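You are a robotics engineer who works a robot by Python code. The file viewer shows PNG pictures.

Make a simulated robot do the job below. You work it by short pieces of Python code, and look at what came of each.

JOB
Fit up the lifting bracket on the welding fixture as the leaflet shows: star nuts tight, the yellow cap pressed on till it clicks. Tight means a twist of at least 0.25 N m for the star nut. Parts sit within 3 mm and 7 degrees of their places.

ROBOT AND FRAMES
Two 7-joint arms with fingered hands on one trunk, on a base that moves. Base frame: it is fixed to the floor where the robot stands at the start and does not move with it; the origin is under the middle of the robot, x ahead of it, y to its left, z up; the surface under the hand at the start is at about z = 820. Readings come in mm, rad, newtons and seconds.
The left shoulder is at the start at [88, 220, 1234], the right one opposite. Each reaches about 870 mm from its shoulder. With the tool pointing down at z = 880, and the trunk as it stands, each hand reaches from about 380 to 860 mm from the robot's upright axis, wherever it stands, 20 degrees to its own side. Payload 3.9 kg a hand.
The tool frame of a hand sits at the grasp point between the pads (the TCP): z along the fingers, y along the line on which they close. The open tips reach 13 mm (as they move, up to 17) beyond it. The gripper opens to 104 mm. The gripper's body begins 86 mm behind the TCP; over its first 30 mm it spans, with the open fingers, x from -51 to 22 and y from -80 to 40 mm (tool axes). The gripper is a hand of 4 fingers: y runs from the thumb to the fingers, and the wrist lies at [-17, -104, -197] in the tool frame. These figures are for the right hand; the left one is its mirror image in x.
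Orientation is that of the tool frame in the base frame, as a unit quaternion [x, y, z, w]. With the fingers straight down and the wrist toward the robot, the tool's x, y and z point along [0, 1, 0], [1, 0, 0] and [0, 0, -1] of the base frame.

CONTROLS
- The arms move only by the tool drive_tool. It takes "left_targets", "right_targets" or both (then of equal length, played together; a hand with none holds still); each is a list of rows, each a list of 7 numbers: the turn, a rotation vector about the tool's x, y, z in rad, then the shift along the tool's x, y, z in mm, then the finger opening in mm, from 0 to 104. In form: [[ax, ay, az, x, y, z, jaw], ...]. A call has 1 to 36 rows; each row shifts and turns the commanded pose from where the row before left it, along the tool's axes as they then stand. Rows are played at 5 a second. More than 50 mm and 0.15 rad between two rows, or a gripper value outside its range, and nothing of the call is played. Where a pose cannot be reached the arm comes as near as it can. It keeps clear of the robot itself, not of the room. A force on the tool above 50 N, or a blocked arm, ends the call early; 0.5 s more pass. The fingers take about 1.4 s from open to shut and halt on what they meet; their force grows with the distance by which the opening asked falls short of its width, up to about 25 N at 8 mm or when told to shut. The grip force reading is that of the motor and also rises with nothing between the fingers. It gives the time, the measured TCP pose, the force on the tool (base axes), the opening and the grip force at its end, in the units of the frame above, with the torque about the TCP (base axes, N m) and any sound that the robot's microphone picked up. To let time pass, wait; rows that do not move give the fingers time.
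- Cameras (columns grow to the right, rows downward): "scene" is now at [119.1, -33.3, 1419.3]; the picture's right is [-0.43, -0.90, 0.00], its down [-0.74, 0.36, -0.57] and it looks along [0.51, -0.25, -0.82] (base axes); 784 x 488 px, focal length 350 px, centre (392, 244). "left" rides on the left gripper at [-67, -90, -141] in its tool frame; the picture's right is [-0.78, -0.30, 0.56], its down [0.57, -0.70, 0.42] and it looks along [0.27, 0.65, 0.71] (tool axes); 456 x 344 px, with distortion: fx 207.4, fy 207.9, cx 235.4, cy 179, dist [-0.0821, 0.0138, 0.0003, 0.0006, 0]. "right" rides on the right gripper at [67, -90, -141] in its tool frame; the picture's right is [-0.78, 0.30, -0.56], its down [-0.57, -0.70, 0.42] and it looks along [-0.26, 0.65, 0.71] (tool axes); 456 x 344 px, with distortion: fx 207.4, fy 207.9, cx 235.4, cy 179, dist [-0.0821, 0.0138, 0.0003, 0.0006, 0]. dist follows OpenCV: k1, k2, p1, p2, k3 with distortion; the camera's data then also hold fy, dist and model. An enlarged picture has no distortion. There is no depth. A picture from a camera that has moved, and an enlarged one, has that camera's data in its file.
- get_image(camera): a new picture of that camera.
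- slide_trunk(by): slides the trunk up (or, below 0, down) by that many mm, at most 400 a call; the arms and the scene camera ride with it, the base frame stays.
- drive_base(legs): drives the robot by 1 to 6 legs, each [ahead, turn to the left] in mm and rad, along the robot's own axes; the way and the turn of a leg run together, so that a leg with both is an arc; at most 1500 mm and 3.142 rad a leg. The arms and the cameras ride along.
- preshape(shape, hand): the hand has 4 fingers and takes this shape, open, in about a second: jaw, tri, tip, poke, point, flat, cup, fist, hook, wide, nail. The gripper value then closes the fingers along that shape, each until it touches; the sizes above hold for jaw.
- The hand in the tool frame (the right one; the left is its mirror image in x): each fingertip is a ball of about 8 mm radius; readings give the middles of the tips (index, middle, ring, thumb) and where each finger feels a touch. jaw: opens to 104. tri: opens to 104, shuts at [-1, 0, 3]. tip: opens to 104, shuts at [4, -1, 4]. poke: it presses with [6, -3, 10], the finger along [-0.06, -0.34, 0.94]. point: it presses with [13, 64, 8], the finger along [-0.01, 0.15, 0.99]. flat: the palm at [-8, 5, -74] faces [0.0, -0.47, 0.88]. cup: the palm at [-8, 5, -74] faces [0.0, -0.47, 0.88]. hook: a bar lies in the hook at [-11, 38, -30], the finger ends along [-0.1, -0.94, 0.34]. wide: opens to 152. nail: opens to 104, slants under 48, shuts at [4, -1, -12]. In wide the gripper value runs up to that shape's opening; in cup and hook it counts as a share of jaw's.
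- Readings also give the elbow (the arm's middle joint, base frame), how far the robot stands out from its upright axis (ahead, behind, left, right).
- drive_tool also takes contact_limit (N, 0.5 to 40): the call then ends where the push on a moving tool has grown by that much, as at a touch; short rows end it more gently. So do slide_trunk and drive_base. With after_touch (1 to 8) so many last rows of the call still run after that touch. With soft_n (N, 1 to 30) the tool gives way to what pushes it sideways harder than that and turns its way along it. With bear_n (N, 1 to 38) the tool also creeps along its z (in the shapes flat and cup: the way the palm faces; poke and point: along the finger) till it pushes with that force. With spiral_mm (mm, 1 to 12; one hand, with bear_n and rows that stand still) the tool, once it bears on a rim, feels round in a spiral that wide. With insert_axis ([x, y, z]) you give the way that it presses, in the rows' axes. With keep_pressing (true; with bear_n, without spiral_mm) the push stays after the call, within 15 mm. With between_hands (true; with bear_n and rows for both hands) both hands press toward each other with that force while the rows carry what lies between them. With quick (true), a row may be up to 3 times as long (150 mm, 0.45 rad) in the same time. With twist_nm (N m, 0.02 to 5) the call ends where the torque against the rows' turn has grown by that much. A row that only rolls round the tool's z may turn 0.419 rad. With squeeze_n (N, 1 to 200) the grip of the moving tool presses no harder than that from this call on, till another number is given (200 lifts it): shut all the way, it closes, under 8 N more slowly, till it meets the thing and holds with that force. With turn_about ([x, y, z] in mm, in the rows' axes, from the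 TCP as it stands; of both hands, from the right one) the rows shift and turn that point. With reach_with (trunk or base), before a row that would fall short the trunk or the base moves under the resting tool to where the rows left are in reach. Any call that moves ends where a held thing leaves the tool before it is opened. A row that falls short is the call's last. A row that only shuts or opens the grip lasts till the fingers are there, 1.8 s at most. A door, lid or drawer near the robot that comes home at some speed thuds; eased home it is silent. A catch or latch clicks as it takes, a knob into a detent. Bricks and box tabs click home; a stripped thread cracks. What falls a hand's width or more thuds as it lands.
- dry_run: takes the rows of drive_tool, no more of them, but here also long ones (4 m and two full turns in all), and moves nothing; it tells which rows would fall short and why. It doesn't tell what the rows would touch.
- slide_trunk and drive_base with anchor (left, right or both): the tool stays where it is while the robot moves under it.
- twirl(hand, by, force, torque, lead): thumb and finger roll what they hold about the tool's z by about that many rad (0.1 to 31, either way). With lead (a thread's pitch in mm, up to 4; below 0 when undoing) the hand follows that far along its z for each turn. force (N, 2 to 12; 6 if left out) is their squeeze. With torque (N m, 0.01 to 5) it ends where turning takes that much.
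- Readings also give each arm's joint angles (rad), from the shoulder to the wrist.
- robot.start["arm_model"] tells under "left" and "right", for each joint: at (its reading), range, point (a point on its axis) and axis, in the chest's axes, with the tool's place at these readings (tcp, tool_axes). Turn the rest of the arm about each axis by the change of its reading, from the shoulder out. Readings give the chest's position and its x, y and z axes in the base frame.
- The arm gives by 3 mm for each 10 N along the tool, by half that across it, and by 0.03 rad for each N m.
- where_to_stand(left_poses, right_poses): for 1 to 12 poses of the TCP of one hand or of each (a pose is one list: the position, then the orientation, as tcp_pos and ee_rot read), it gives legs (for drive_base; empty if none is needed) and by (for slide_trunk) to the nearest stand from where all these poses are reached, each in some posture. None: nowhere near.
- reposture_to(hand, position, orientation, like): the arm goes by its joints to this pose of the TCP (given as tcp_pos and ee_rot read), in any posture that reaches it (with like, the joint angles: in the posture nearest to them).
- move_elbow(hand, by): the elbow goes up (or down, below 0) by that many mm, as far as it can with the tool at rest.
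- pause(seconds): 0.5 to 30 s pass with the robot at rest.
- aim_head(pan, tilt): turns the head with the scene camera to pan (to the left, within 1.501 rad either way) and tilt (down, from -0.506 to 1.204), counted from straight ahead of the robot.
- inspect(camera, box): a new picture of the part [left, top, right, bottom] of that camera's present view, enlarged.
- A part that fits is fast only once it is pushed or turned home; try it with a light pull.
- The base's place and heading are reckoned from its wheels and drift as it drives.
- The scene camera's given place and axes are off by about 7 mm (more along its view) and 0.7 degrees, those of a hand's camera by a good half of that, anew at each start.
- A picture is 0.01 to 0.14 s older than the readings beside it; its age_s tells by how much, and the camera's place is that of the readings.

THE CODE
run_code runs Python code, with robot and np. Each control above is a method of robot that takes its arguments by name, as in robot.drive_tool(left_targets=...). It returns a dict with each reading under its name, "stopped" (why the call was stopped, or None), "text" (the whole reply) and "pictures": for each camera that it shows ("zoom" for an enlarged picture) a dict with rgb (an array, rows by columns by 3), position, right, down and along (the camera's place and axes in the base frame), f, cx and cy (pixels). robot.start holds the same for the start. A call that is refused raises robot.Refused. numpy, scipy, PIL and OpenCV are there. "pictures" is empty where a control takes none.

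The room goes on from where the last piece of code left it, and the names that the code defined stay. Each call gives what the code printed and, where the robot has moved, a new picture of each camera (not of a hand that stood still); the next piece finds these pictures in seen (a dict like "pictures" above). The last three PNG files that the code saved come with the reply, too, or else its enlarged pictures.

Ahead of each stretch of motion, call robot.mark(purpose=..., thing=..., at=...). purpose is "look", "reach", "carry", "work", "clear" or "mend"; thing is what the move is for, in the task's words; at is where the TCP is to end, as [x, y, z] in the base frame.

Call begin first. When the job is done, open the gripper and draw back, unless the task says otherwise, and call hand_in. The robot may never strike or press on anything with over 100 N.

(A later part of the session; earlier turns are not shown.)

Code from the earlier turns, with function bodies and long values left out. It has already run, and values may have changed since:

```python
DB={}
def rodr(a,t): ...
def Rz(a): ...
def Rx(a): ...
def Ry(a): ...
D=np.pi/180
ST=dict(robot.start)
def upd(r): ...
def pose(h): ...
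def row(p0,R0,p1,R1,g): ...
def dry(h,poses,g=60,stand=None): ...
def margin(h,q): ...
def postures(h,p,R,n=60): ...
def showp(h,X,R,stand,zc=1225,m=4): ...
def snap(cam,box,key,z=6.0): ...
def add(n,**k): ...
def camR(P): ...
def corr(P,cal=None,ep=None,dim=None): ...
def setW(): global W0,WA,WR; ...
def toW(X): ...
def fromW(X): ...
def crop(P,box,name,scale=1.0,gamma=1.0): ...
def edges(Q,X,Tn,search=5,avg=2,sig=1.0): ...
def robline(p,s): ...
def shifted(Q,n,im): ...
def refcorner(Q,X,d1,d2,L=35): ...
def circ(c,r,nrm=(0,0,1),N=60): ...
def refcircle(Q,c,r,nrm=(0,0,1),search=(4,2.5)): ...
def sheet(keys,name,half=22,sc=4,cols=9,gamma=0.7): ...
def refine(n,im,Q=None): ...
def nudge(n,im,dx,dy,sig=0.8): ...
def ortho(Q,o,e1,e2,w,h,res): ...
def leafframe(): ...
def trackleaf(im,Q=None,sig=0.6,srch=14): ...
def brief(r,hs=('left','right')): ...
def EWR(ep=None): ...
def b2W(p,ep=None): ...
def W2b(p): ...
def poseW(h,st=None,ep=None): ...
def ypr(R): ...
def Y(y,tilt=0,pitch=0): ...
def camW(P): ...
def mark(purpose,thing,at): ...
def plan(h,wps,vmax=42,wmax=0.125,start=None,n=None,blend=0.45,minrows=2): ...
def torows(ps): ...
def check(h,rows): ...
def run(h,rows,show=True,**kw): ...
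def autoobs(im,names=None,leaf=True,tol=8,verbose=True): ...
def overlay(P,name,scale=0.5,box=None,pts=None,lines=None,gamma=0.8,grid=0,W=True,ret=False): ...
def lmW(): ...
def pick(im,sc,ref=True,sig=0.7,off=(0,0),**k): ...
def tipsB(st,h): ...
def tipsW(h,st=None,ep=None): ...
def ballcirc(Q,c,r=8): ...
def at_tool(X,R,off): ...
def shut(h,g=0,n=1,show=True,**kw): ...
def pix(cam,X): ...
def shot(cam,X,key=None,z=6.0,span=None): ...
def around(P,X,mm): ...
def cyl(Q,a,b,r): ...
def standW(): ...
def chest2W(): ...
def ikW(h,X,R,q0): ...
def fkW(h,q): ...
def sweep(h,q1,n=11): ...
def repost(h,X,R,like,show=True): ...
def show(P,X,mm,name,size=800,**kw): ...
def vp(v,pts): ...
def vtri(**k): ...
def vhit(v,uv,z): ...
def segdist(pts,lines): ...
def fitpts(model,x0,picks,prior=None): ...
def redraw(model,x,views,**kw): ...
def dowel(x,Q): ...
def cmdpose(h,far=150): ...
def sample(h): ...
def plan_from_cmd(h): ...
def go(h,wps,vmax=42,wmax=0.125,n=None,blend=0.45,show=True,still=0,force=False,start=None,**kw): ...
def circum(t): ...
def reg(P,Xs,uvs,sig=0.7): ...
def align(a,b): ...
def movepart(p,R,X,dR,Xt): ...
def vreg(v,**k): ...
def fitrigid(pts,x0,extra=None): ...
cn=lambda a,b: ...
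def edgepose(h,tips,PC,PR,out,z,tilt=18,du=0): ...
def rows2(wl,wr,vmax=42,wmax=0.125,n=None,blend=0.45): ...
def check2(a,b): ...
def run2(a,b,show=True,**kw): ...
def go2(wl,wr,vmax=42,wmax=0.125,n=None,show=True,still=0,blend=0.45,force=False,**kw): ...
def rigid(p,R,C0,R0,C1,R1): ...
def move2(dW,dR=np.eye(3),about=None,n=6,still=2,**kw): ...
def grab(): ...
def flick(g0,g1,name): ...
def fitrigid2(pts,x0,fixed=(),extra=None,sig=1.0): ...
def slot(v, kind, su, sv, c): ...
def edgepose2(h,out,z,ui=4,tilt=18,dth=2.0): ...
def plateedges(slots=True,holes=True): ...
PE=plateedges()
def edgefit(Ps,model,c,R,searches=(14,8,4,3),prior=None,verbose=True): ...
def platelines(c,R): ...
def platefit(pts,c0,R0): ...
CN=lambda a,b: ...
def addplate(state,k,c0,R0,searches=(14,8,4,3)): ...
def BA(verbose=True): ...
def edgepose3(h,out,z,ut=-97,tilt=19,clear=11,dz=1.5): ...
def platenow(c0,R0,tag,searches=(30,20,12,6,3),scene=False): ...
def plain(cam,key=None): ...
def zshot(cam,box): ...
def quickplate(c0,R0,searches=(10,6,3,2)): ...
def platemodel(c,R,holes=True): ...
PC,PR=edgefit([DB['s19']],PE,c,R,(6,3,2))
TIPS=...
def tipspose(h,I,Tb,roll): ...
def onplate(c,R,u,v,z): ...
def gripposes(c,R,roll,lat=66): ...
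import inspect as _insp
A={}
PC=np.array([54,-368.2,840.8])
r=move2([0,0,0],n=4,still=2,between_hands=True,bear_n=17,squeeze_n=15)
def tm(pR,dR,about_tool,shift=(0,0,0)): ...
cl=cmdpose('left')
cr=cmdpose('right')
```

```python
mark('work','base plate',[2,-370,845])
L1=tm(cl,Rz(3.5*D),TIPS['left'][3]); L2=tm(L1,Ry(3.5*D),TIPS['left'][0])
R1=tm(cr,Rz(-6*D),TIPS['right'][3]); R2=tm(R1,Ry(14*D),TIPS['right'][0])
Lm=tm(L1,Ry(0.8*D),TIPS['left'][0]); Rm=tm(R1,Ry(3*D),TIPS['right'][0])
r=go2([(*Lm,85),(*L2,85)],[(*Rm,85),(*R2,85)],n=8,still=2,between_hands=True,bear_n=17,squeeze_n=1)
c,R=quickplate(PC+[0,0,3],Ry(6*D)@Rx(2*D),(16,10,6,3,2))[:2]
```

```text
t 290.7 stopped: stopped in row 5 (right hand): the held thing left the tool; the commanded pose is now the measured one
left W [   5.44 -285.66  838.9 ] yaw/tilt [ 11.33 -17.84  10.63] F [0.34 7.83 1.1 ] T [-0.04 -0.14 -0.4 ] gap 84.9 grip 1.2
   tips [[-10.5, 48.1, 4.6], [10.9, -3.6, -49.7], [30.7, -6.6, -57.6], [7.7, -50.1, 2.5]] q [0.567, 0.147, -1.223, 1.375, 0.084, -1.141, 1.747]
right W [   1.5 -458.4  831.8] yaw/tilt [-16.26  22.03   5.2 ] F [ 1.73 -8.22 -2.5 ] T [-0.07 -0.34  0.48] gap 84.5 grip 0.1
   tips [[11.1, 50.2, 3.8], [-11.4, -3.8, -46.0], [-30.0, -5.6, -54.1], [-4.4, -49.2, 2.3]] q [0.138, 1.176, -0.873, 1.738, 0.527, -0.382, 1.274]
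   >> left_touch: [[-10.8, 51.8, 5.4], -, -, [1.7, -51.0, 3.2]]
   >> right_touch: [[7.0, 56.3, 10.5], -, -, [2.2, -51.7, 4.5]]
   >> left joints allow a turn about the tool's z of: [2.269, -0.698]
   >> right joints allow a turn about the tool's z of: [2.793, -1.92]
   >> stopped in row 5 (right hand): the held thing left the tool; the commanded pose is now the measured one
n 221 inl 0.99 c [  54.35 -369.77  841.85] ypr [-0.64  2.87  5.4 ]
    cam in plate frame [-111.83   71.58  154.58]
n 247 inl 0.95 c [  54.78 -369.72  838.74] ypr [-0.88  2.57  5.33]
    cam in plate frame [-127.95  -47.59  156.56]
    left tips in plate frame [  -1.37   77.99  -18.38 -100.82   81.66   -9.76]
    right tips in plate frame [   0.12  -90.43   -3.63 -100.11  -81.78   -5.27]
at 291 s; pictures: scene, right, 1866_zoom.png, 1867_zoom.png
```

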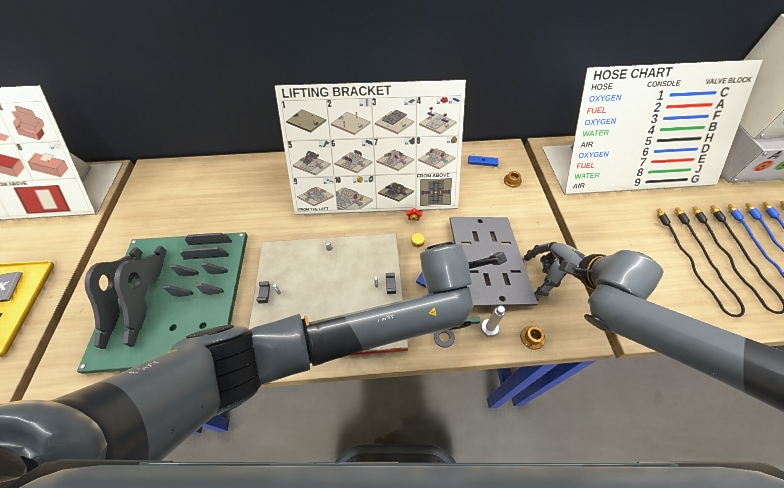

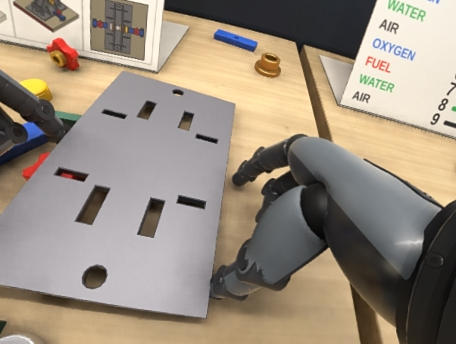

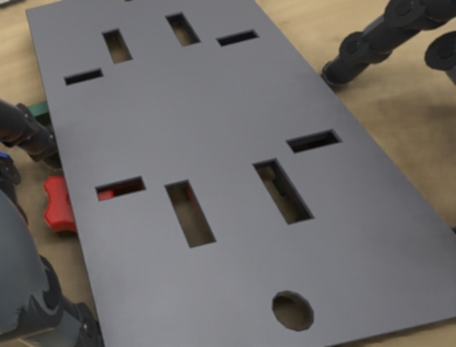

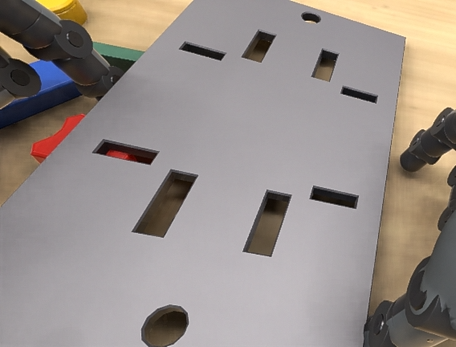

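```python
cl=cmdpose('left'); cr=cmdpose('right')
R1=tm(cr,Rz(-2*D),TIPS['right'][3],[0,0,1.0])
r=go2([(*cl[:2],85)],[(*R1,85)],n=3,still=2,between_hands=True,bear_n=17)
if r['stopped'] is None:
    cl=cmdpose('left'); cr=cmdpose('right')
    L2=tm(cl,Ry(2.7*D),TIPS['left'][0]); R2=tm(cr,Ry(10*D),TIPS['right'][0],[0,0,1.5])
    r=go2([(*L2,85)],[(*R2,85)],n=6,still=2,between_hands=True,bear_n=17)
c,R=quickplate(PC+[0,0,3],Ry(5*D)@Rx(2*D),(16,10,6,3,2))[:2]
```

```text
t 292.2 stopped: None
left W [   5.81 -286.05  838.1 ] yaw/tilt [ 11.32 -17.61  10.73] F [ 0.73 16.96  3.9 ] T [-0.12 -0.1  -0.57] gap 82.7 grip 0.2
   tips [[-10.9, 47.6, 5.0], [11.1, -4.1, -47.6], [29.8, -7.4, -55.2], [9.9, -50.0, 1.8]] q [0.572, 0.14, -1.222, 1.365, 0.087, -1.143, 1.742]
right W [  -0.84 -457.58  832.7 ] yaw/tilt [-17.85  21.66   5.4 ] F [ -1.51 -16.3   -3.9 ] T [-0.09 -0.31  0.95] gap 82.4 grip 0.1
   tips [[10.7, 49.7, 3.9], [-11.4, -3.8, -46.0], [-30.0, -5.6, -54.1], [-2.4, -52.5, 2.9]] q [0.11, 1.162, -0.841, 1.751, 0.489, -0.414, 1.306]
   >> left_mean force: [5.79, 15.9, 4.39]
   >> left_touch: [[-11.4, 50.8, 4.5], -, -, [3.4, -51.5, 1.4]]
   >> right_mean force: [-5.83, -14.93, -4.43]
   >> right_touch: [[7.1, 55.0, 11.5], -, -, [2.2, -54.8, 4.7]]
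   >> left joints allow a turn about the tool's z of: [2.269, -0.524]
   >> right joints allow a turn about the tool's z of: [2.618, -2.094]
t 294.0 stopped: None
left W [   7.75 -286.38  840.3 ] yaw/tilt [ 12.18 -17.04  13.62] F [ 2.55 17.23  3.5 ] T [-0.21  0.11 -0.55] gap 82.7 grip 0.7
   tips [[-11.4, 49.5, 4.6], [11.1, -4.1, -47.6], [29.8, -7.4, -55.2], [10.5, -48.9, 2.0]] q [0.585, 0.133, -1.194, 1.361, 0.154, -1.161, 1.702]
right W [  -1.02 -457.11  841.2 ] yaw/tilt [-21.19  18.25  14.78] F [ -3.71 -16.71  -6.7 ] T [-0.01 -0.61  0.97] gap 85.6 grip 0.0
   tips [[10.7, 49.7, 3.9], [-11.4, -3.8, -46.0], [-30.0, -5.6, -54.1], [-2.0, -50.3, 3.9]] q [0.293, 1.227, -0.956, 1.78, 0.805, -0.576, 1.176]
   >> left_mean force: [7.86, 14.94, 5.23]
   >> left_touch: [[-12.5, 51.7, 1.7], -, -, [4.1, -51.0, -2.3]]
   >> right_mean force: [-8.61, -14.3, -6.25]
   >> right_touch: [[6.6, 55.5, 10.6], -, -, [1.8, -56.2, 5.9]]
   >> left joints allow a turn about the tool's z of: [2.094, -0.524]
   >> right joints allow a turn about the tool's z of: [2.618, -0.349]
n 221 inl 0.96 c [  55.3  -368.53  845.56] ypr [-3.4   7.57  1.44]
    cam in plate frame [-116.74   55.11  150.63]
n 219 inl 0.91 c [  55.22 -369.27  845.48] ypr [-3.41  7.33  1.45]
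    cam in plate frame [-112.09  -58.09  158.72]
    left tips in plate frame [  -0.56   76.67  -19.46 -101.25   78.69  -14.37]
    right tips in plate frame [  0.7  -91.58 -14.34 -99.29 -80.96  -7.26]
at 294 s; pictures: scene, right, 1921_zoom.png, 1922_zoom.png
```

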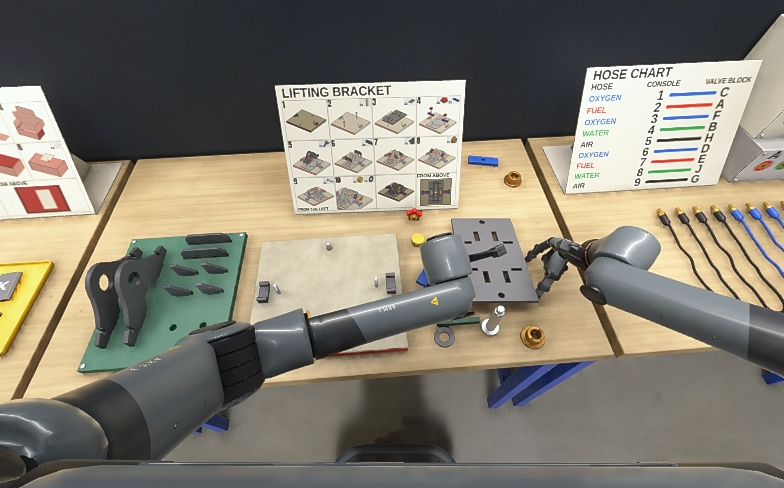

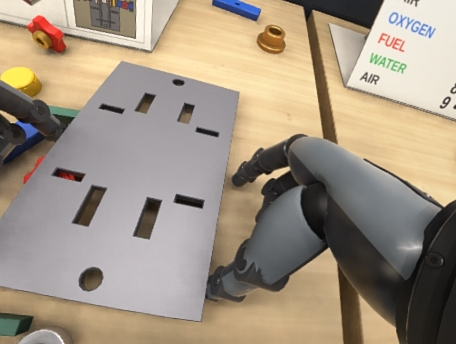

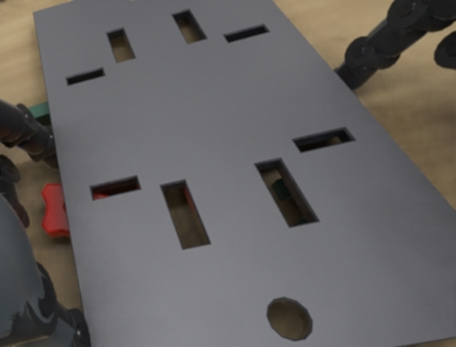

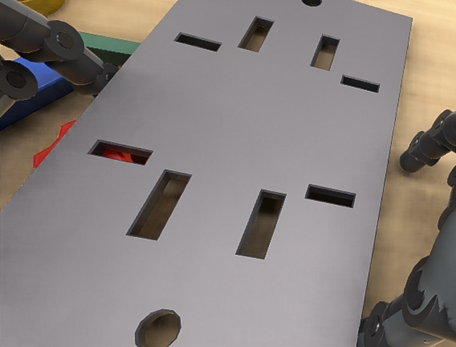

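```python
PCn,PRn=c,R
def wedge(h,Rp,Rh=None):
    if Rh is None: Rh=poseW(h)[1]
    z=Rp.T@Rh[:,2]; y=Rp.T@Rh[:,1]
    return np.degrees([np.arctan2(abs(z[1]),-z[2]),np.arctan2(y[1],y[0]),np.arcsin(-y[2])])
print(wedge('left',R),wedge('right',R))
def rollabout(pR,h,deg):
    # roll outward about the thumb-index line
    ax=pR[1]@(TIPS[h][0]-TIPS[h][3]); ax/=np.linalg.norm(ax)
    s=-1 if h=='left' else 1
    return tm(pR,rodr(ax*deg*D*s),TIPS[h][0])
cl=cmdpose('left'); cr=cmdpose('right')
R1=rollabout(tm(cr,Rz(9*D),TIPS['right'][3],[0,0,1.0]),'right',7)
L1=tm(cl,np.eye(3),TIPS['left'][0],[0,0,4])
print(wedge('right',R,cr[1]),wedge('right',R,R1[1]),wedge('left',R,rollabout(cl,'left',5)[1]))
```

```text
[21.18 11.13  5.99] [ 20.06 -12.92   6.44]
Traceback (most recent call last):
  File "code91", line 13, in <module>
    R1=rollabout(tm(cr,Rz(9*D),TIPS['right'][3],[0,0,1.0]),'right',7)
  File "code91", line 11, in rollabout
    return tm(pR,rodr(ax*deg*D*s),TIPS[h][0])
                 ~~~~^^^^^^^^^^^^
TypeError: rodr() missing 1 required positional argument: 't'
at 294 s; pictures: scene
```

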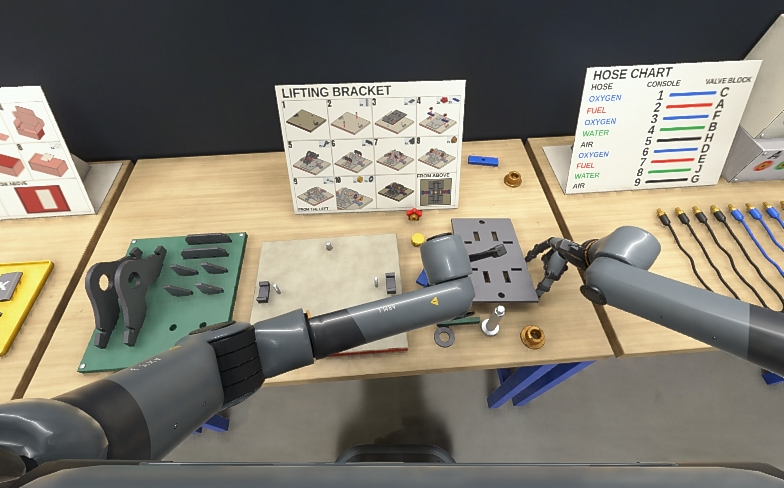

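```python
from scipy.spatial.transform import Rotation as Rot
def rv(v): return Rot.from_rotvec(np.array(v,float)).as_matrix()
def rollabout(pR,h,deg):
    ax=pR[1]@(TIPS[h][0]-TIPS[h][3]); ax/=np.linalg.norm(ax)
    s=-1 if h=='left' else 1
    return tm(pR,rv(ax*deg*D*s),TIPS[h][0])
R1=rollabout(tm(cr,Rz(9*D),TIPS['right'][3],[0,0,1.0]),'right',7)
L1=tm(cl,np.eye(3),TIPS['left'][0],[0,0,4])
print(wedge('right',R,cr[1]),wedge('right',R,R1[1]),wedge('left',R,cl[1]),wedge('left',R,rollabout(cl,'left',5)[1]))
```

```text
[ 21.2  -14.05   7.45] [26.53 -5.06  8.24] [21.76 11.56  6.02] [26.73 11.39  6.57]
at 294 s; pictures: none, as the robot has not moved
```

```python
mark('work','base plate',[2,-370,842])
r=go2([(*L1,85)],[(*R1,85)],n=6,still=2,between_hands=True,bear_n=22)
c,R=quickplate(PCn,PRn,(16,10,6,3,2))[:2]; PCn,PRn=c,R
print(wedge('left',R),wedge('right',R))
```

```text
t 296.1 stopped: None
left W [   7.1  -287.49  840.9 ] yaw/tilt [ 12.34 -16.71  13.83] F [ 2.17 21.9   2.1 ] T [-0.19  0.19 -0.5 ] gap 83.0 grip 0.3
   tips [[-11.4, 49.5, 4.6], [11.1, -4.1, -47.6], [29.8, -7.4, -55.2], [11.9, -48.7, 0.9]] q [0.586, 0.126, -1.19, 1.358, 0.157, -1.171, 1.698]
right W [   0.89 -452.    841.2 ] yaw/tilt [-15.52  24.83  16.63] F [ -1.01 -24.66   0.  ] T [-0.03 -0.41  0.44] gap 88.7 grip 0.0
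   tips [[10.7, 49.7, 3.9], [-11.4, -3.8, -46.0], [-30.0, -5.6, -54.1], [-2.0, -51.3, 3.7]] q [0.382, 1.25, -1.018, 1.719, 1.203, -0.469, 0.817]
   >> left_mean force: [9.62, 19.31, 0.88]
   >> left_touch: [[-17.0, 48.6, -4.3], -, -, [5.6, -50.1, -1.0]]
   >> right_mean force: [-9.69, -22.02, -5.48]
   >> right_touch: [[13.6, 50.4, 1.6], -, -, [2.6, -54.3, 7.1]]
   >> left joints allow a turn about the tool's z of: [2.094, -0.524]
   >> right joints allow a turn about the tool's z of: [2.618, 0.0]
n 218 inl 0.96 c [  55.41 -369.96  846.02] ypr [-3.71  7.9   0.91]
    cam in plate frame [-116.97   51.85  150.82]
n 262 inl 0.99 c [  55.32 -370.11  844.55] ypr [-3.66  7.82  1.09]
    cam in plate frame [-112.49  -78.43  159.48]
    left tips in plate frame [  -1.7    76.93  -18.46 -102.5    79.88  -13.01]
    right tips in plate frame [  2.13 -78.22 -14.38 -99.35 -81.49  -7.06]
[20.54 11.61  5.75] [25.99 -4.69  7.14]
at 296 s; pictures: scene, right, 1951_zoom.png, 1952_zoom.png
```

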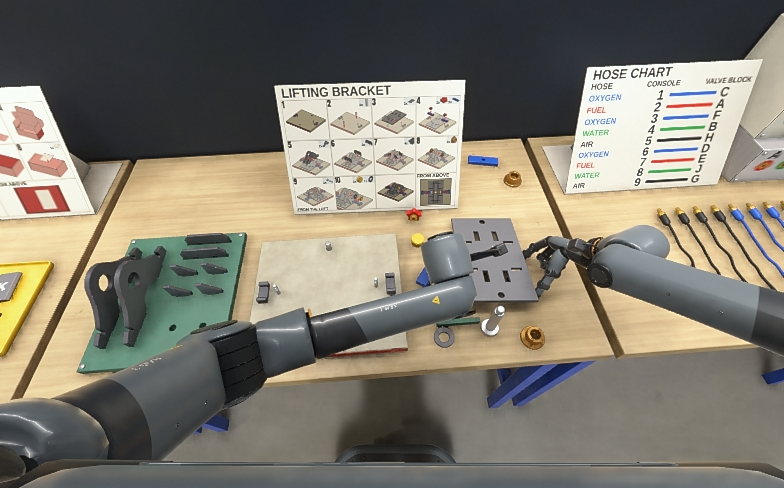

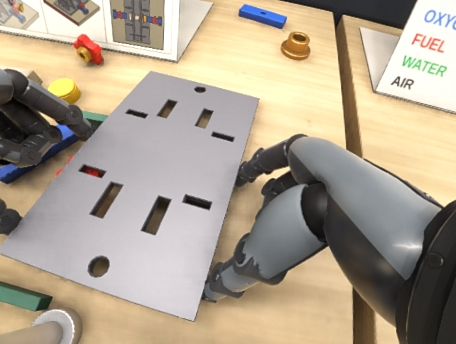

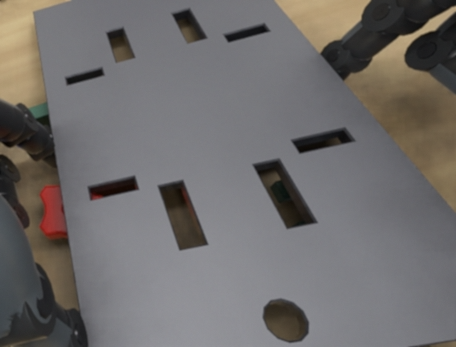

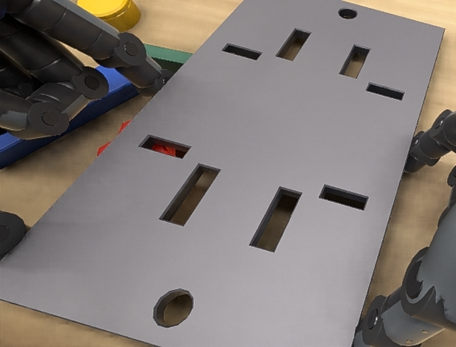

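```python
cl=cmdpose('left'); cr=cmdpose('right')
L1=rollabout(tm(cl,Rz(-4*D),TIPS['left'][3],[0,0,2]),'left',3)
R1=rollabout(tm(cr,Rz(3*D),TIPS['right'][3],[0,0,1]),'right',3)
r=go2([(*L1,85)],[(*R1,85)],n=4,still=3,between_hands=True,bear_n=32)
c,R=quickplate(PCn,PRn,(10,6,3,2))[:2]; PCn,PRn=c,R
print(wedge('left',R),wedge('right',R))
```

```text
t 297.8 stopped: None
left W [   8.77 -286.53  840.3 ] yaw/tilt [ 11.13 -19.09  14.5 ] F [ 0.16 31.4  -0.2 ] T [-0.13  0.21  0.33] gap 82.9 grip 0.9
   tips [[-11.4, 49.5, 4.6], [11.1, -4.1, -47.6], [29.8, -7.4, -55.2], [11.1, -50.3, 1.9]] q [0.574, 0.15, -1.18, 1.374, 0.176, -1.114, 1.676]
right W [   2.49 -450.86  842.6 ] yaw/tilt [-15.21  27.05  18.21] F [ -1.94 -32.08  -7.6 ] T [-0.02 -0.24 -0.25] gap 86.5 grip 0.0
   tips [[10.8, 50.0, 3.7], [-11.4, -3.8, -46.0], [-30.0, -5.6, -54.1], [-0.2, -51.8, 2.8]] q [0.405, 1.248, -1.016, 1.688, 1.379, -0.473, 0.668]
   >> left_mean force: [12.39, 31.36, 0.8]
   >> left_touch: [[-14.5, 50.2, -3.2], -, -, [4.1, -51.1, -2.7]]
   >> right_mean force: [-13.69, -30.45, -8.22]
   >> right_touch: [[16.0, 48.6, -1.9], -, -, [5.3, -54.9, 7.2]]
   >> left joints allow a turn about the tool's z of: [2.094, -0.698]
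   >> right joints allow a turn about the tool's z of: [2.443, 0.0]
n 225 inl 0.97 c [  56.44 -368.93  846.62] ypr [-3.85  8.39  0.72]
    cam in plate frame [-118.1    59.43  150.36]
n 264 inl 1.00 c [  56.01 -369.21  845.79] ypr [-4.02  8.45  0.56]
    cam in plate frame [-111.88  -88.53  158.54]
    left tips in plate frame [  -0.93   75.3   -19.27 -103.1    79.66  -15.51]
    right tips in plate frame [  3.33 -76.55 -14.55 -98.51 -81.77  -5.22]
[22.42  9.92  5.51] [28.5  -2.77  7.71]
at 298 s; pictures: scene, 1980_zoom.png, 1981_zoom.png
```

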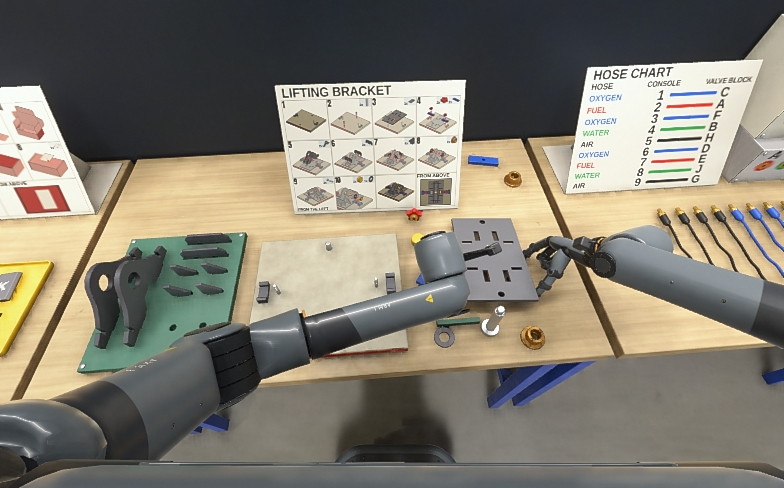

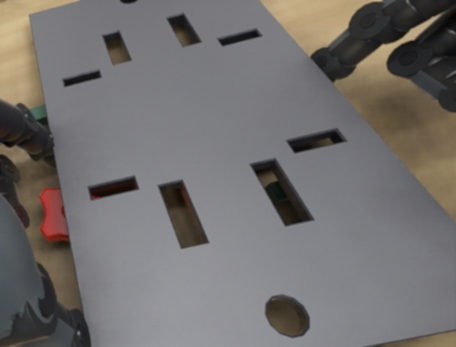

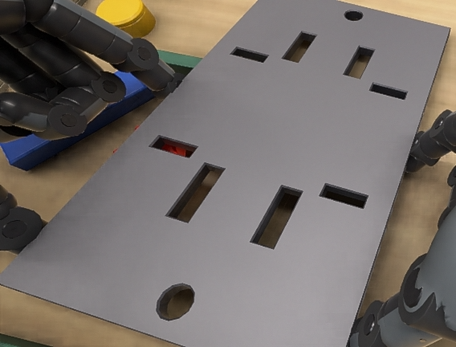

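```python
mark('carry','base plate',[2,-370,856])
cl=cmdpose('left'); cr=cmdpose('right')
L1=tm(cl,Ry(-4.5*D),TIPS['left'][3],[0,0,8]); R1=tm(cr,Ry(-5*D),TIPS['right'][3],[0,0,0])
L2=rollabout(tm(cl,Ry(-9*D),TIPS['left'][3],[0,0,10]),'left',9); R2=rollabout(tm(cr,Ry(-9.5*D),TIPS['right'][3],[0,0,1]),'right',3)
r=go2([(*L1,85),(*L2,85)],[(*R1,85),(*R2,85)],n=8,still=2,between_hands=True,bear_n=32)
c,R=quickplate(PCn+[0,0,13],Rz(-3.9*D),(20,14,10,6,3,2))[:2]; PCn,PRn=c,R
print(wedge('left',R),wedge('right',R))
```

```text
t 300.3 stopped: None
left W [  10.66 -286.45  853.2 ] yaw/tilt [  9.16 -28.72   7.7 ] F [ 0.36 31.16 -9.  ] T [-0.18  0.53  0.33] gap 83.3 grip 0.5
   tips [[-11.4, 49.5, 4.6], [11.1, -4.1, -47.6], [29.8, -7.4, -55.2], [9.7, -49.7, 0.0]] q [0.471, 0.223, -1.187, 1.463, -0.051, -0.949, 1.806]
right W [   3.6  -450.12  846.6 ] yaw/tilt [-11.57  31.86  10.26] F [ -1.3  -30.66 -13.2 ] T [-0.03  0.54 -0.46] gap 87.0 grip 0.0
   tips [[10.8, 49.4, 5.0], [-11.4, -3.8, -46.0], [-30.0, -5.6, -54.1], [1.8, -50.6, 3.2]] q [0.333, 1.285, -0.993, 1.728, 1.415, -0.291, 0.592]
   >> left_mean force: [12.17, 29.33, -8.95]
   >> left_touch: [[-15.5, 48.7, -4.7], -, -, [2.9, -52.0, -5.3]]
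   >> right_mean force: [-12.01, -28.97, -9.77]
   >> right_touch: [[16.2, 49.9, -1.5], -, -, [5.6, -52.5, 5.4]]
   >> left joints allow a turn about the tool's z of: [2.443, -0.698]
   >> right joints allow a turn about the tool's z of: [0.0, 0.0]
n 260 inl 0.92 c [  57.15 -369.63  862.79] ypr [-3.79  1.47  3.51]
    cam in plate frame [-122.31   88.8   147.16]
n 270 inl 0.98 c [  57.46 -369.07  860.63] ypr [-3.83  1.65  3.36]
    cam in plate frame [-115.07  -91.07  157.56]
    left tips in plate frame [  -1.04   74.6   -17.38 -102.43   79.22  -14.9 ]
    right tips in plate frame [  1.85 -75.47 -16.52 -98.05 -79.47  -7.11]
[33.05  8.9   5.75] [29.29 -2.72  6.99]
at 300 s; pictures: scene, right, left, 2009_zoom.png, 2010_zoom.png
```

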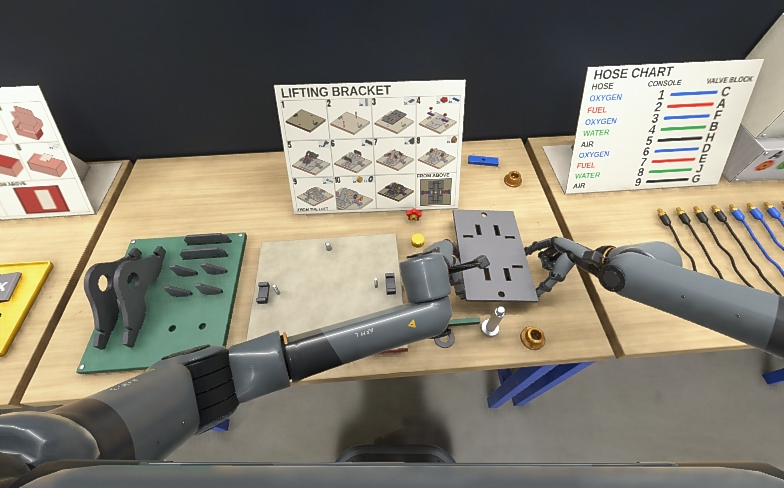

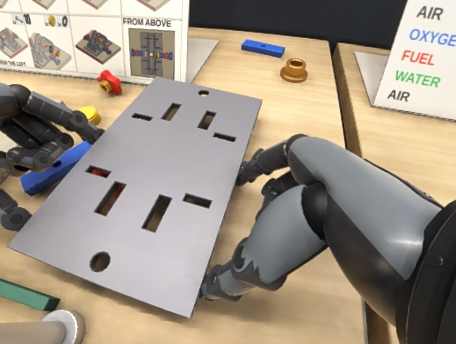

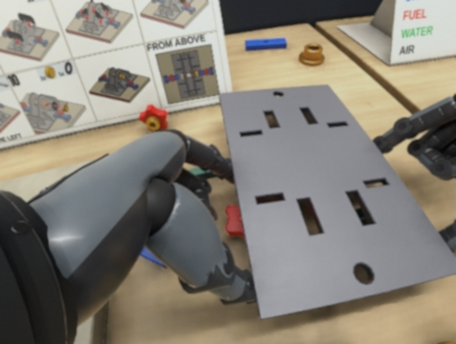

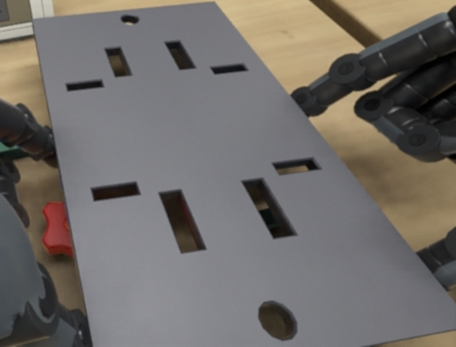

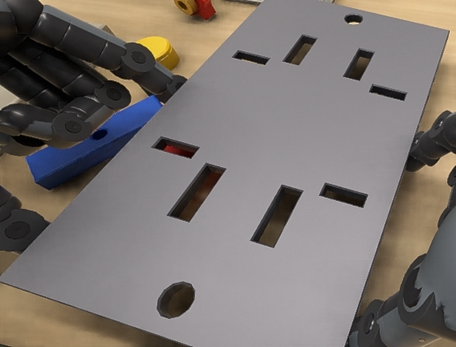

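```python
am=robot.start['arm_model']
print(type(am['right']), am['right'].keys() if isinstance(am['right'],dict) else '')
for j in (am['right']['joints'] if 'joints' in am['right'] else []): print(j)
cl=cmdpose('left'); cr=cmdpose('right')
def carry(cl,cr,C0,R0,C1,R1_):
    dR=R1_@R0.T
    return [(C1+dR@(c_[0]-C0),dR@c_[1]) for c_ in (cl,cr)]
I3=np.eye(3)
W1=carry(cl,cr,PCn,PRn,np.array([57,-350,900.]),I3)
W2=carry(cl,cr,PCn,PRn,np.array([50,-200,908.]),I3)
W3=carry(cl,cr,PCn,PRn,np.array([0,0,908.]),I3)
W4=carry(cl,cr,PCn,PRn,np.array([0,0,866.]),I3)
a,b=rows2([(*W[0],85) for W in (W1,W2,W3,W4)],[(*W[1],85) for W in (W1,W2,W3,W4)])
print(len(a),check2(a,b))
for i,h in enumerate(('left','right')):
    q=np.array(ST[h+'_joint angles'])
    print(h,q)
    for W in (W1,W2,W3,W4):
        o=ikW(h,W[i][0],W[i][1],q); print('   ',o)
        q=o[0] if isinstance(o,tuple) else o
```

```text
<class 'dict'> dict_keys(['at', 'range', 'point', 'axis', 'slides', 'tcp', 'tool_axes'])
13 (True, 'every row is in reach\nleft fingertips at the last pose, as now bent (base frame): [[497.0, -171.0, 861.0], [459.0, -114.0, 895.0], [460.0, -93.0, 891.0], [405.0, -130.0, 859.0]]\nright fingertips at the last pose, as now bent (base frame): [[465.0, -280.0, 859.0], [402.0, -302.0, 897.0], [391.0, -320.0, 894.0], [368.0, -251.0, 865.0]]')
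left [ 0.47  0.22 -1.19  1.46 -0.05 -0.95  1.81]
    (array([ 0.41,  0.27, -1.16,  1.62, -0.16, -0.98,  1.88]), True)
    (array([ 0.22,  0.71, -1.05,  1.99, -0.07, -0.86,  1.81]), True)
    (array([-0.25,  1.28, -0.72,  2.16, -0.09, -0.38,  1.91]), True)
    (array([-0.23,  1.15, -0.76,  2.02, -0.14, -0.33,  1.88]), True)
right [ 0.33  1.28 -0.99  1.73  1.42 -0.29  0.59]
    (array([ 0.34,  1.35, -0.98,  1.89,  1.16, -0.32,  0.8 ]), True)
    (array([ 0.23,  1.01, -0.89,  2.02,  0.52, -0.64,  1.24]), True)
    (array([ 0.24,  0.49, -1.09,  1.96,  0.02, -0.98,  1.46]), True)
    (array([ 0.21,  0.46, -1.11,  1.83, -0.03, -0.87,  1.48]), True)
at 300 s; pictures: scene
```

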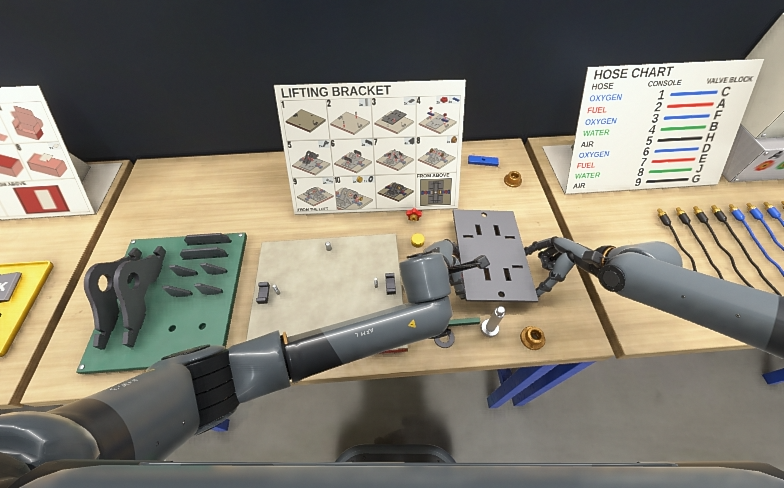

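```python
mark('carry','base plate',[-5,-260,895])
W1=carry(cl,cr,PCn,PRn,np.array([57,-355,895.]),I3)
W2=carry(cl,cr,PCn,PRn,np.array([52,-270,908.]),I3)
r=go2([(*W[0],85) for W in (W1,W2)],[(*W[1],85) for W in (W1,W2)],n=10,still=0,between_hands=True,bear_n=32)
c,R=quickplate(np.array([52,-270,908.]),I3,(20,14,10,6,3,2))[:2]; PCn,PRn=c,R
print(wedge('left',R),wedge('right',R))
```

```text
t 302.8 stopped: None
left W [  -1.73 -191.26  894.6 ] yaw/tilt [ 12.46 -33.08   6.77] F [ -0.61  23.3  -10.  ] T [-0.17  0.46  0.26] gap 83.4 grip 0.5
   tips [[-11.4, 49.5, 4.6], [11.1, -4.1, -47.6], [29.8, -7.4, -55.2], [7.2, -51.0, 2.5]] q [0.272, 0.511, -1.07, 1.857, -0.086, -0.96, 1.787]
right W [   5.7  -356.48  895.1 ] yaw/tilt [-6.18 28.76  7.98] F [  0.41 -23.91 -10.7 ] T [-0.04  0.52 -0.13] gap 83.1 grip 0.1
   tips [[11.3, 49.4, 4.9], [-11.4, -3.8, -46.0], [-30.0, -5.6, -54.1], [0.9, -52.2, 2.5]] q [0.236, 1.197, -0.853, 1.965, 0.833, -0.51, 1.037]
   >> left_touch: [[-16.0, 48.5, -5.3], -, -, [0.0, -52.1, -4.0]]
   >> right_touch: [[16.1, 49.1, -0.7], -, -, [5.6, -52.9, 5.3]]
   >> left joints allow a turn about the tool's z of: [6.283, -1.396]
   >> right joints allow a turn about the tool's z of: [2.443, -0.175]
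n 268 inl 0.91 c [  50.25 -269.05  906.87] ypr [1.15 0.87 2.02]
    cam in plate frame [-125.14   98.46  144.18]
n 267 inl 0.97 c [  51.35 -270.24  908.13] ypr [0.88 0.96 1.83]
    cam in plate frame [-116.44  -85.5   157.1 ]
    left tips in plate frame [  -0.22   73.47  -17.87 -102.41   76.44  -18.09]
    right tips in plate frame [  3.45 -77.17 -14.59 -98.32 -81.26  -6.63]
[35.61  7.56  5.01] [27.49 -3.53  5.96]
at 303 s; pictures: scene, right, left, 2052_zoom.png, 2053_zoom.png
```

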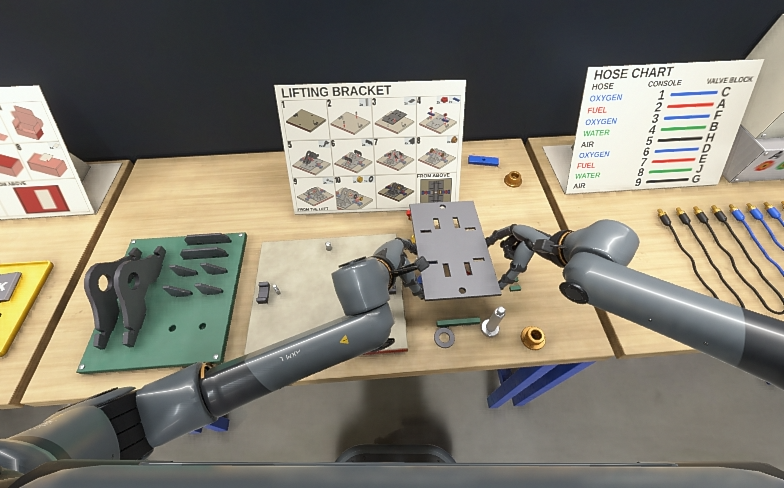

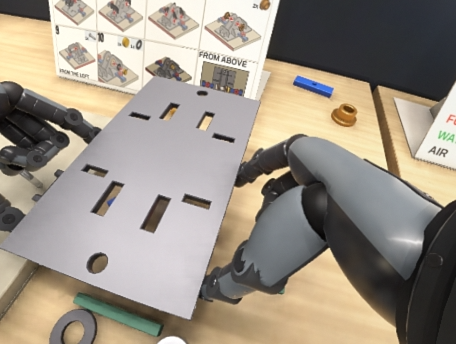

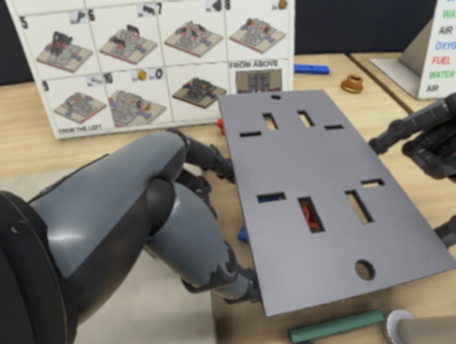

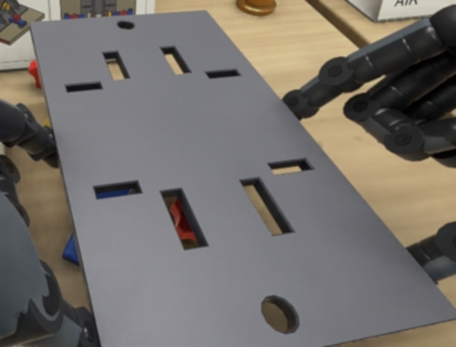

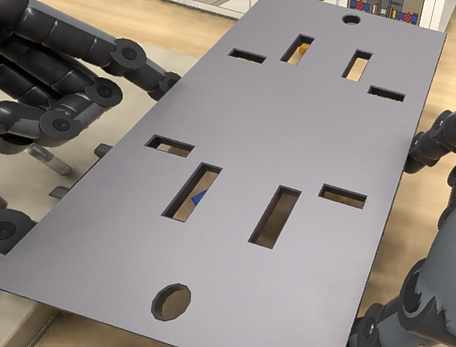

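```python
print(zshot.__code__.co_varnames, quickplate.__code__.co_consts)
out=quickplate(PCn,PRn,(6,3,2))
print(len(out), [type(o) for o in out])
```

```text
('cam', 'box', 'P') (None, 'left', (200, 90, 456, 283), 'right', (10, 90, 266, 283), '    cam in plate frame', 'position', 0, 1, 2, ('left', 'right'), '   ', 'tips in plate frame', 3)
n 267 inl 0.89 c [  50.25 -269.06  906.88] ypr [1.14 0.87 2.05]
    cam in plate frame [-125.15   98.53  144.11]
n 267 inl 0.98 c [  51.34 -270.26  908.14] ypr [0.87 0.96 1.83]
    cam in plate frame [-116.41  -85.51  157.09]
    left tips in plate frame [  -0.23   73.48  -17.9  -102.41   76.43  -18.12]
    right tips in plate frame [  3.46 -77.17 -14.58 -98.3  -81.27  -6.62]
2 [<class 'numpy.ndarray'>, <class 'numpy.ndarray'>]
at 303 s; pictures: 2055_zoom.png, 2056_zoom.png
```

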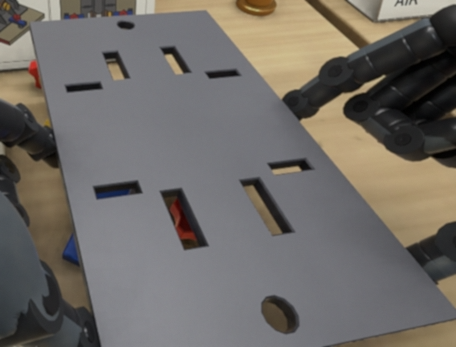

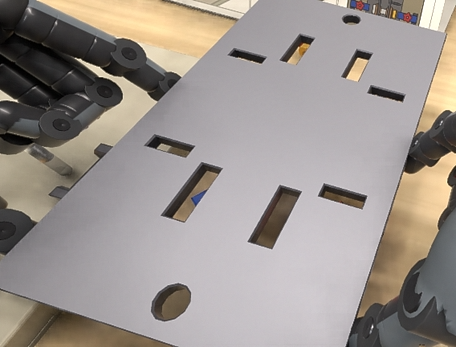

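```python
def grip_state(c0,R0,searches=(20,14,10,6,3,2),save=True):
    out={}
    for h,box in (('left',(200,90,456,283)),('right',(10,90,266,283))):
        P=zshot(h,box)
        c,R=edgefit([P],PE,c0,R0,searches)[:2]
        T=(tipsW(h)[[0,3]]-c)@R
        print('   ',h,'tips',T.ravel(),'wedge',wedge(h,R))
        out[h]=(c,R,P)
    c=(out['left'][0]+out['right'][0])/2
    R=Rot.from_matrix([out['left'][1],out['right'][1]]).mean().as_matrix()
    return c,R,out
mark('carry','base plate',[-50,0,895])
cl=cmdpose('left'); cr=cmdpose('right')
cr=rollabout(cr,'right',2)
W1=carry(cl,cr,PCn,PRn,np.array([38,-180,909.]),I3)
W2=carry(cl,cr,PCn,PRn,np.array([0,0,907.]),I3)
r=go2([(*W[0],85) for W in (W1,W2)],[(*W[1],85) for W in (W1,W2)],n=14,still=2,between_hands=True,bear_n=34)
PCn,PRn,GS=grip_state(np.array([0,0,907.]),I3)
```

```text
t 305.1 stopped: stopped in row 10 (left hand): the held thing left the tool; the commanded pose is now the measured one
left W [-27.85 -42.44 899.5 ] yaw/tilt [  9.92 -36.14   4.92] F [ 0.21  1.15 -0.3 ] T [0.01 0.   0.  ] gap 84.3 grip 0.1
   tips [[-11.4, 49.5, 4.6], [11.9, -3.7, -45.7], [29.4, -6.6, -54.1], [-0.5, -51.2, 2.8]] q [-0.035, 0.944, -0.86, 2.103, -0.017, -0.627, 1.733]
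right W [ -20.81 -197.64  904.6 ] yaw/tilt [-5.37 30.13  5.7 ] F [ 0.07 -1.04 -0.4 ] T [0.02 0.02 0.02] gap 83.1 grip 0.1
   tips [[10.9, 48.5, 4.2], [-11.4, -3.8, -46.0], [-30.0, -5.6, -54.1], [0.5, -51.1, 2.5]] q [0.147, 0.792, -0.878, 2.061, 0.295, -0.806, 1.29]
   >> left joints allow a turn about the tool's z of: [6.109, -1.92]
   >> right joints allow a turn about the tool's z of: [2.094, -5.411]
   >> stopped in row 10 (left hand): the held thing left the tool; the commanded pose is now the measured one
n 61 inl 0.89 c [  6.25 -13.8  884.04] ypr [ 2.08 -5.98  2.89]
    left tips [ 16.79 -34.26  15.12 -83.73 -32.49  27.58] wedge [39.48  4.49 10.17]
n 71 inl 0.85 c [  5.43  23.16 890.2 ] ypr [-7.16 -8.9  -1.  ]
    right tips [  50.14 -206.97    0.77  -46.36 -225.19   20.42] wedge [31.79  5.01 13.71]
at 305 s; pictures: scene, right, left, 2083_zoom.png, 2084_zoom.png
```

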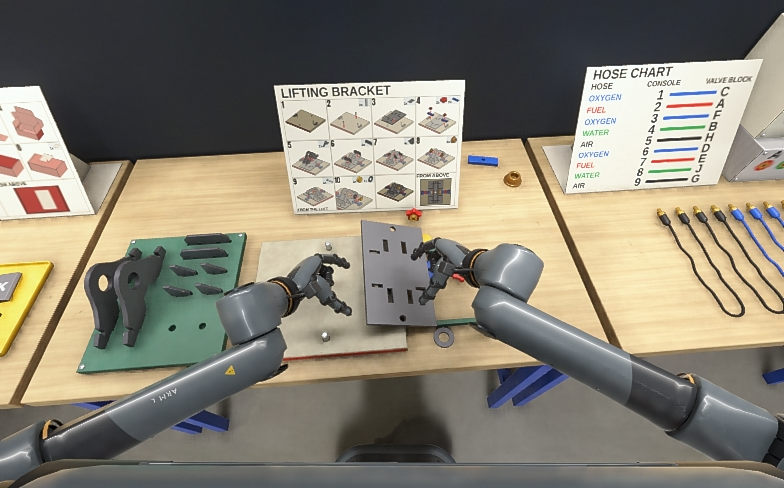

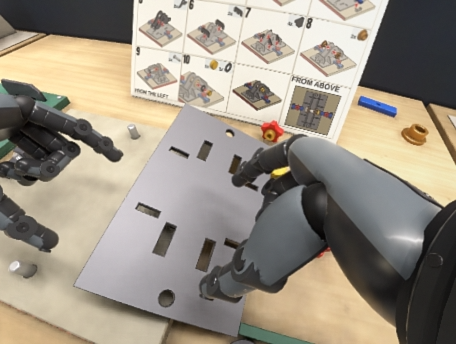

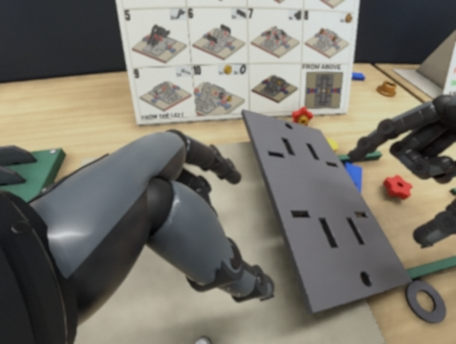

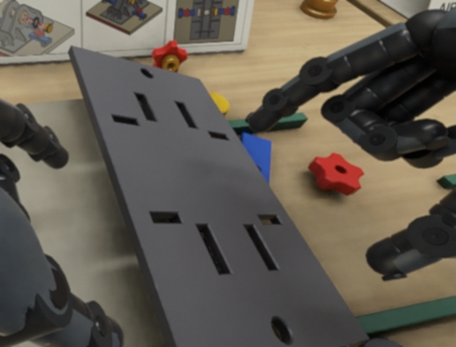

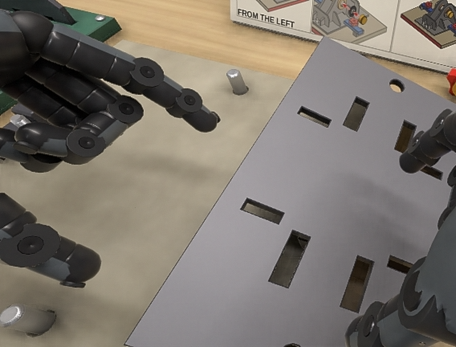

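```python
print('cmd at call start',cl[0],cr[0],np.linalg.norm(cl[0]-cr[0]))
print(r['text'])
Ps=snap('scene',(300,190,540,350),'fall4_s')
print(type(Ps), Ps['rgb'].shape if isinstance(Ps,dict) else '')
overlay(DB['fall4_s'],'a.png',scale=1.0)
```

```text
cmd at call start [  -4.9  -201.66  903.95] [   5.   -342.41  903.76] 141.08953209827848
time: 305.1
left_tcp_pos: [441.4, -256.7, 899.5]
left_ee_rot: [0.741, 0.595, -0.265, 0.166]
left_force: [0.6, 1.0, -0.3]
left_ft_torque: [0.01, 0.0, 0.0]
left_finger_gap: 84.3
left_grip_force: 0.1
left_shape: tip
left_fingertips: [[-11.4, 49.5, 4.6], [11.9, -3.7, -45.7], [29.4, -6.6, -54.1], [-0.5, -51.2, 2.8]]
left_joint angles: [-0.035, 0.944, -0.86, 2.103, -0.017, -0.627, 1.733]
left_elbow: [256.5, 208.0, 1135.1]
right_tcp_pos: [392.9, -404.3, 904.6]
right_ee_rot: [0.812, 0.521, 0.195, -0.178]
right_force: [-0.3, -1.0, -0.4]
right_ft_torque: [0.03, 0.01, 0.02]
right_finger_gap: 83.1
right_grip_force: 0.1
right_shape: tip
right_fingertips: [[10.9, 48.5, 4.2], [-11.4, -3.8, -46.0], [-30.0, -5.6, -54.1], [0.5, -51.1, 2.5]]
right_joint angles: [0.147, 0.792, -0.878, 2.061, 0.295, -0.806, 1.29]
right_elbow: [-64.4, -586.3, 1106.3]
left joints allow a turn about the tool's z of: [6.109, -1.92]
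right joints allow a turn about the tool's z of: [2.094, -5.411]
trunk travel left (down, up): [-775.0, 165.0]
robot x, y, heading: [-6.3, -160.7, -0.444]
stands out: [529.0, 237.0, 520.0, 489.0]
chest position: [-6.0, -160.9, 1321.0]
chest axes: [[0.9044, -0.4266, -0.0013], [0.4266, 0.9044, 0.0018], [0.0004, -0.0022, 1.0]]
head pan, tilt: [0.002, 0.965]
stopped in row 10 (left hand): the held thing left the tool; the commanded pose is now the measured one
<class 'dict'> (960, 1440, 3)
at 305 s; pictures: a.png
```

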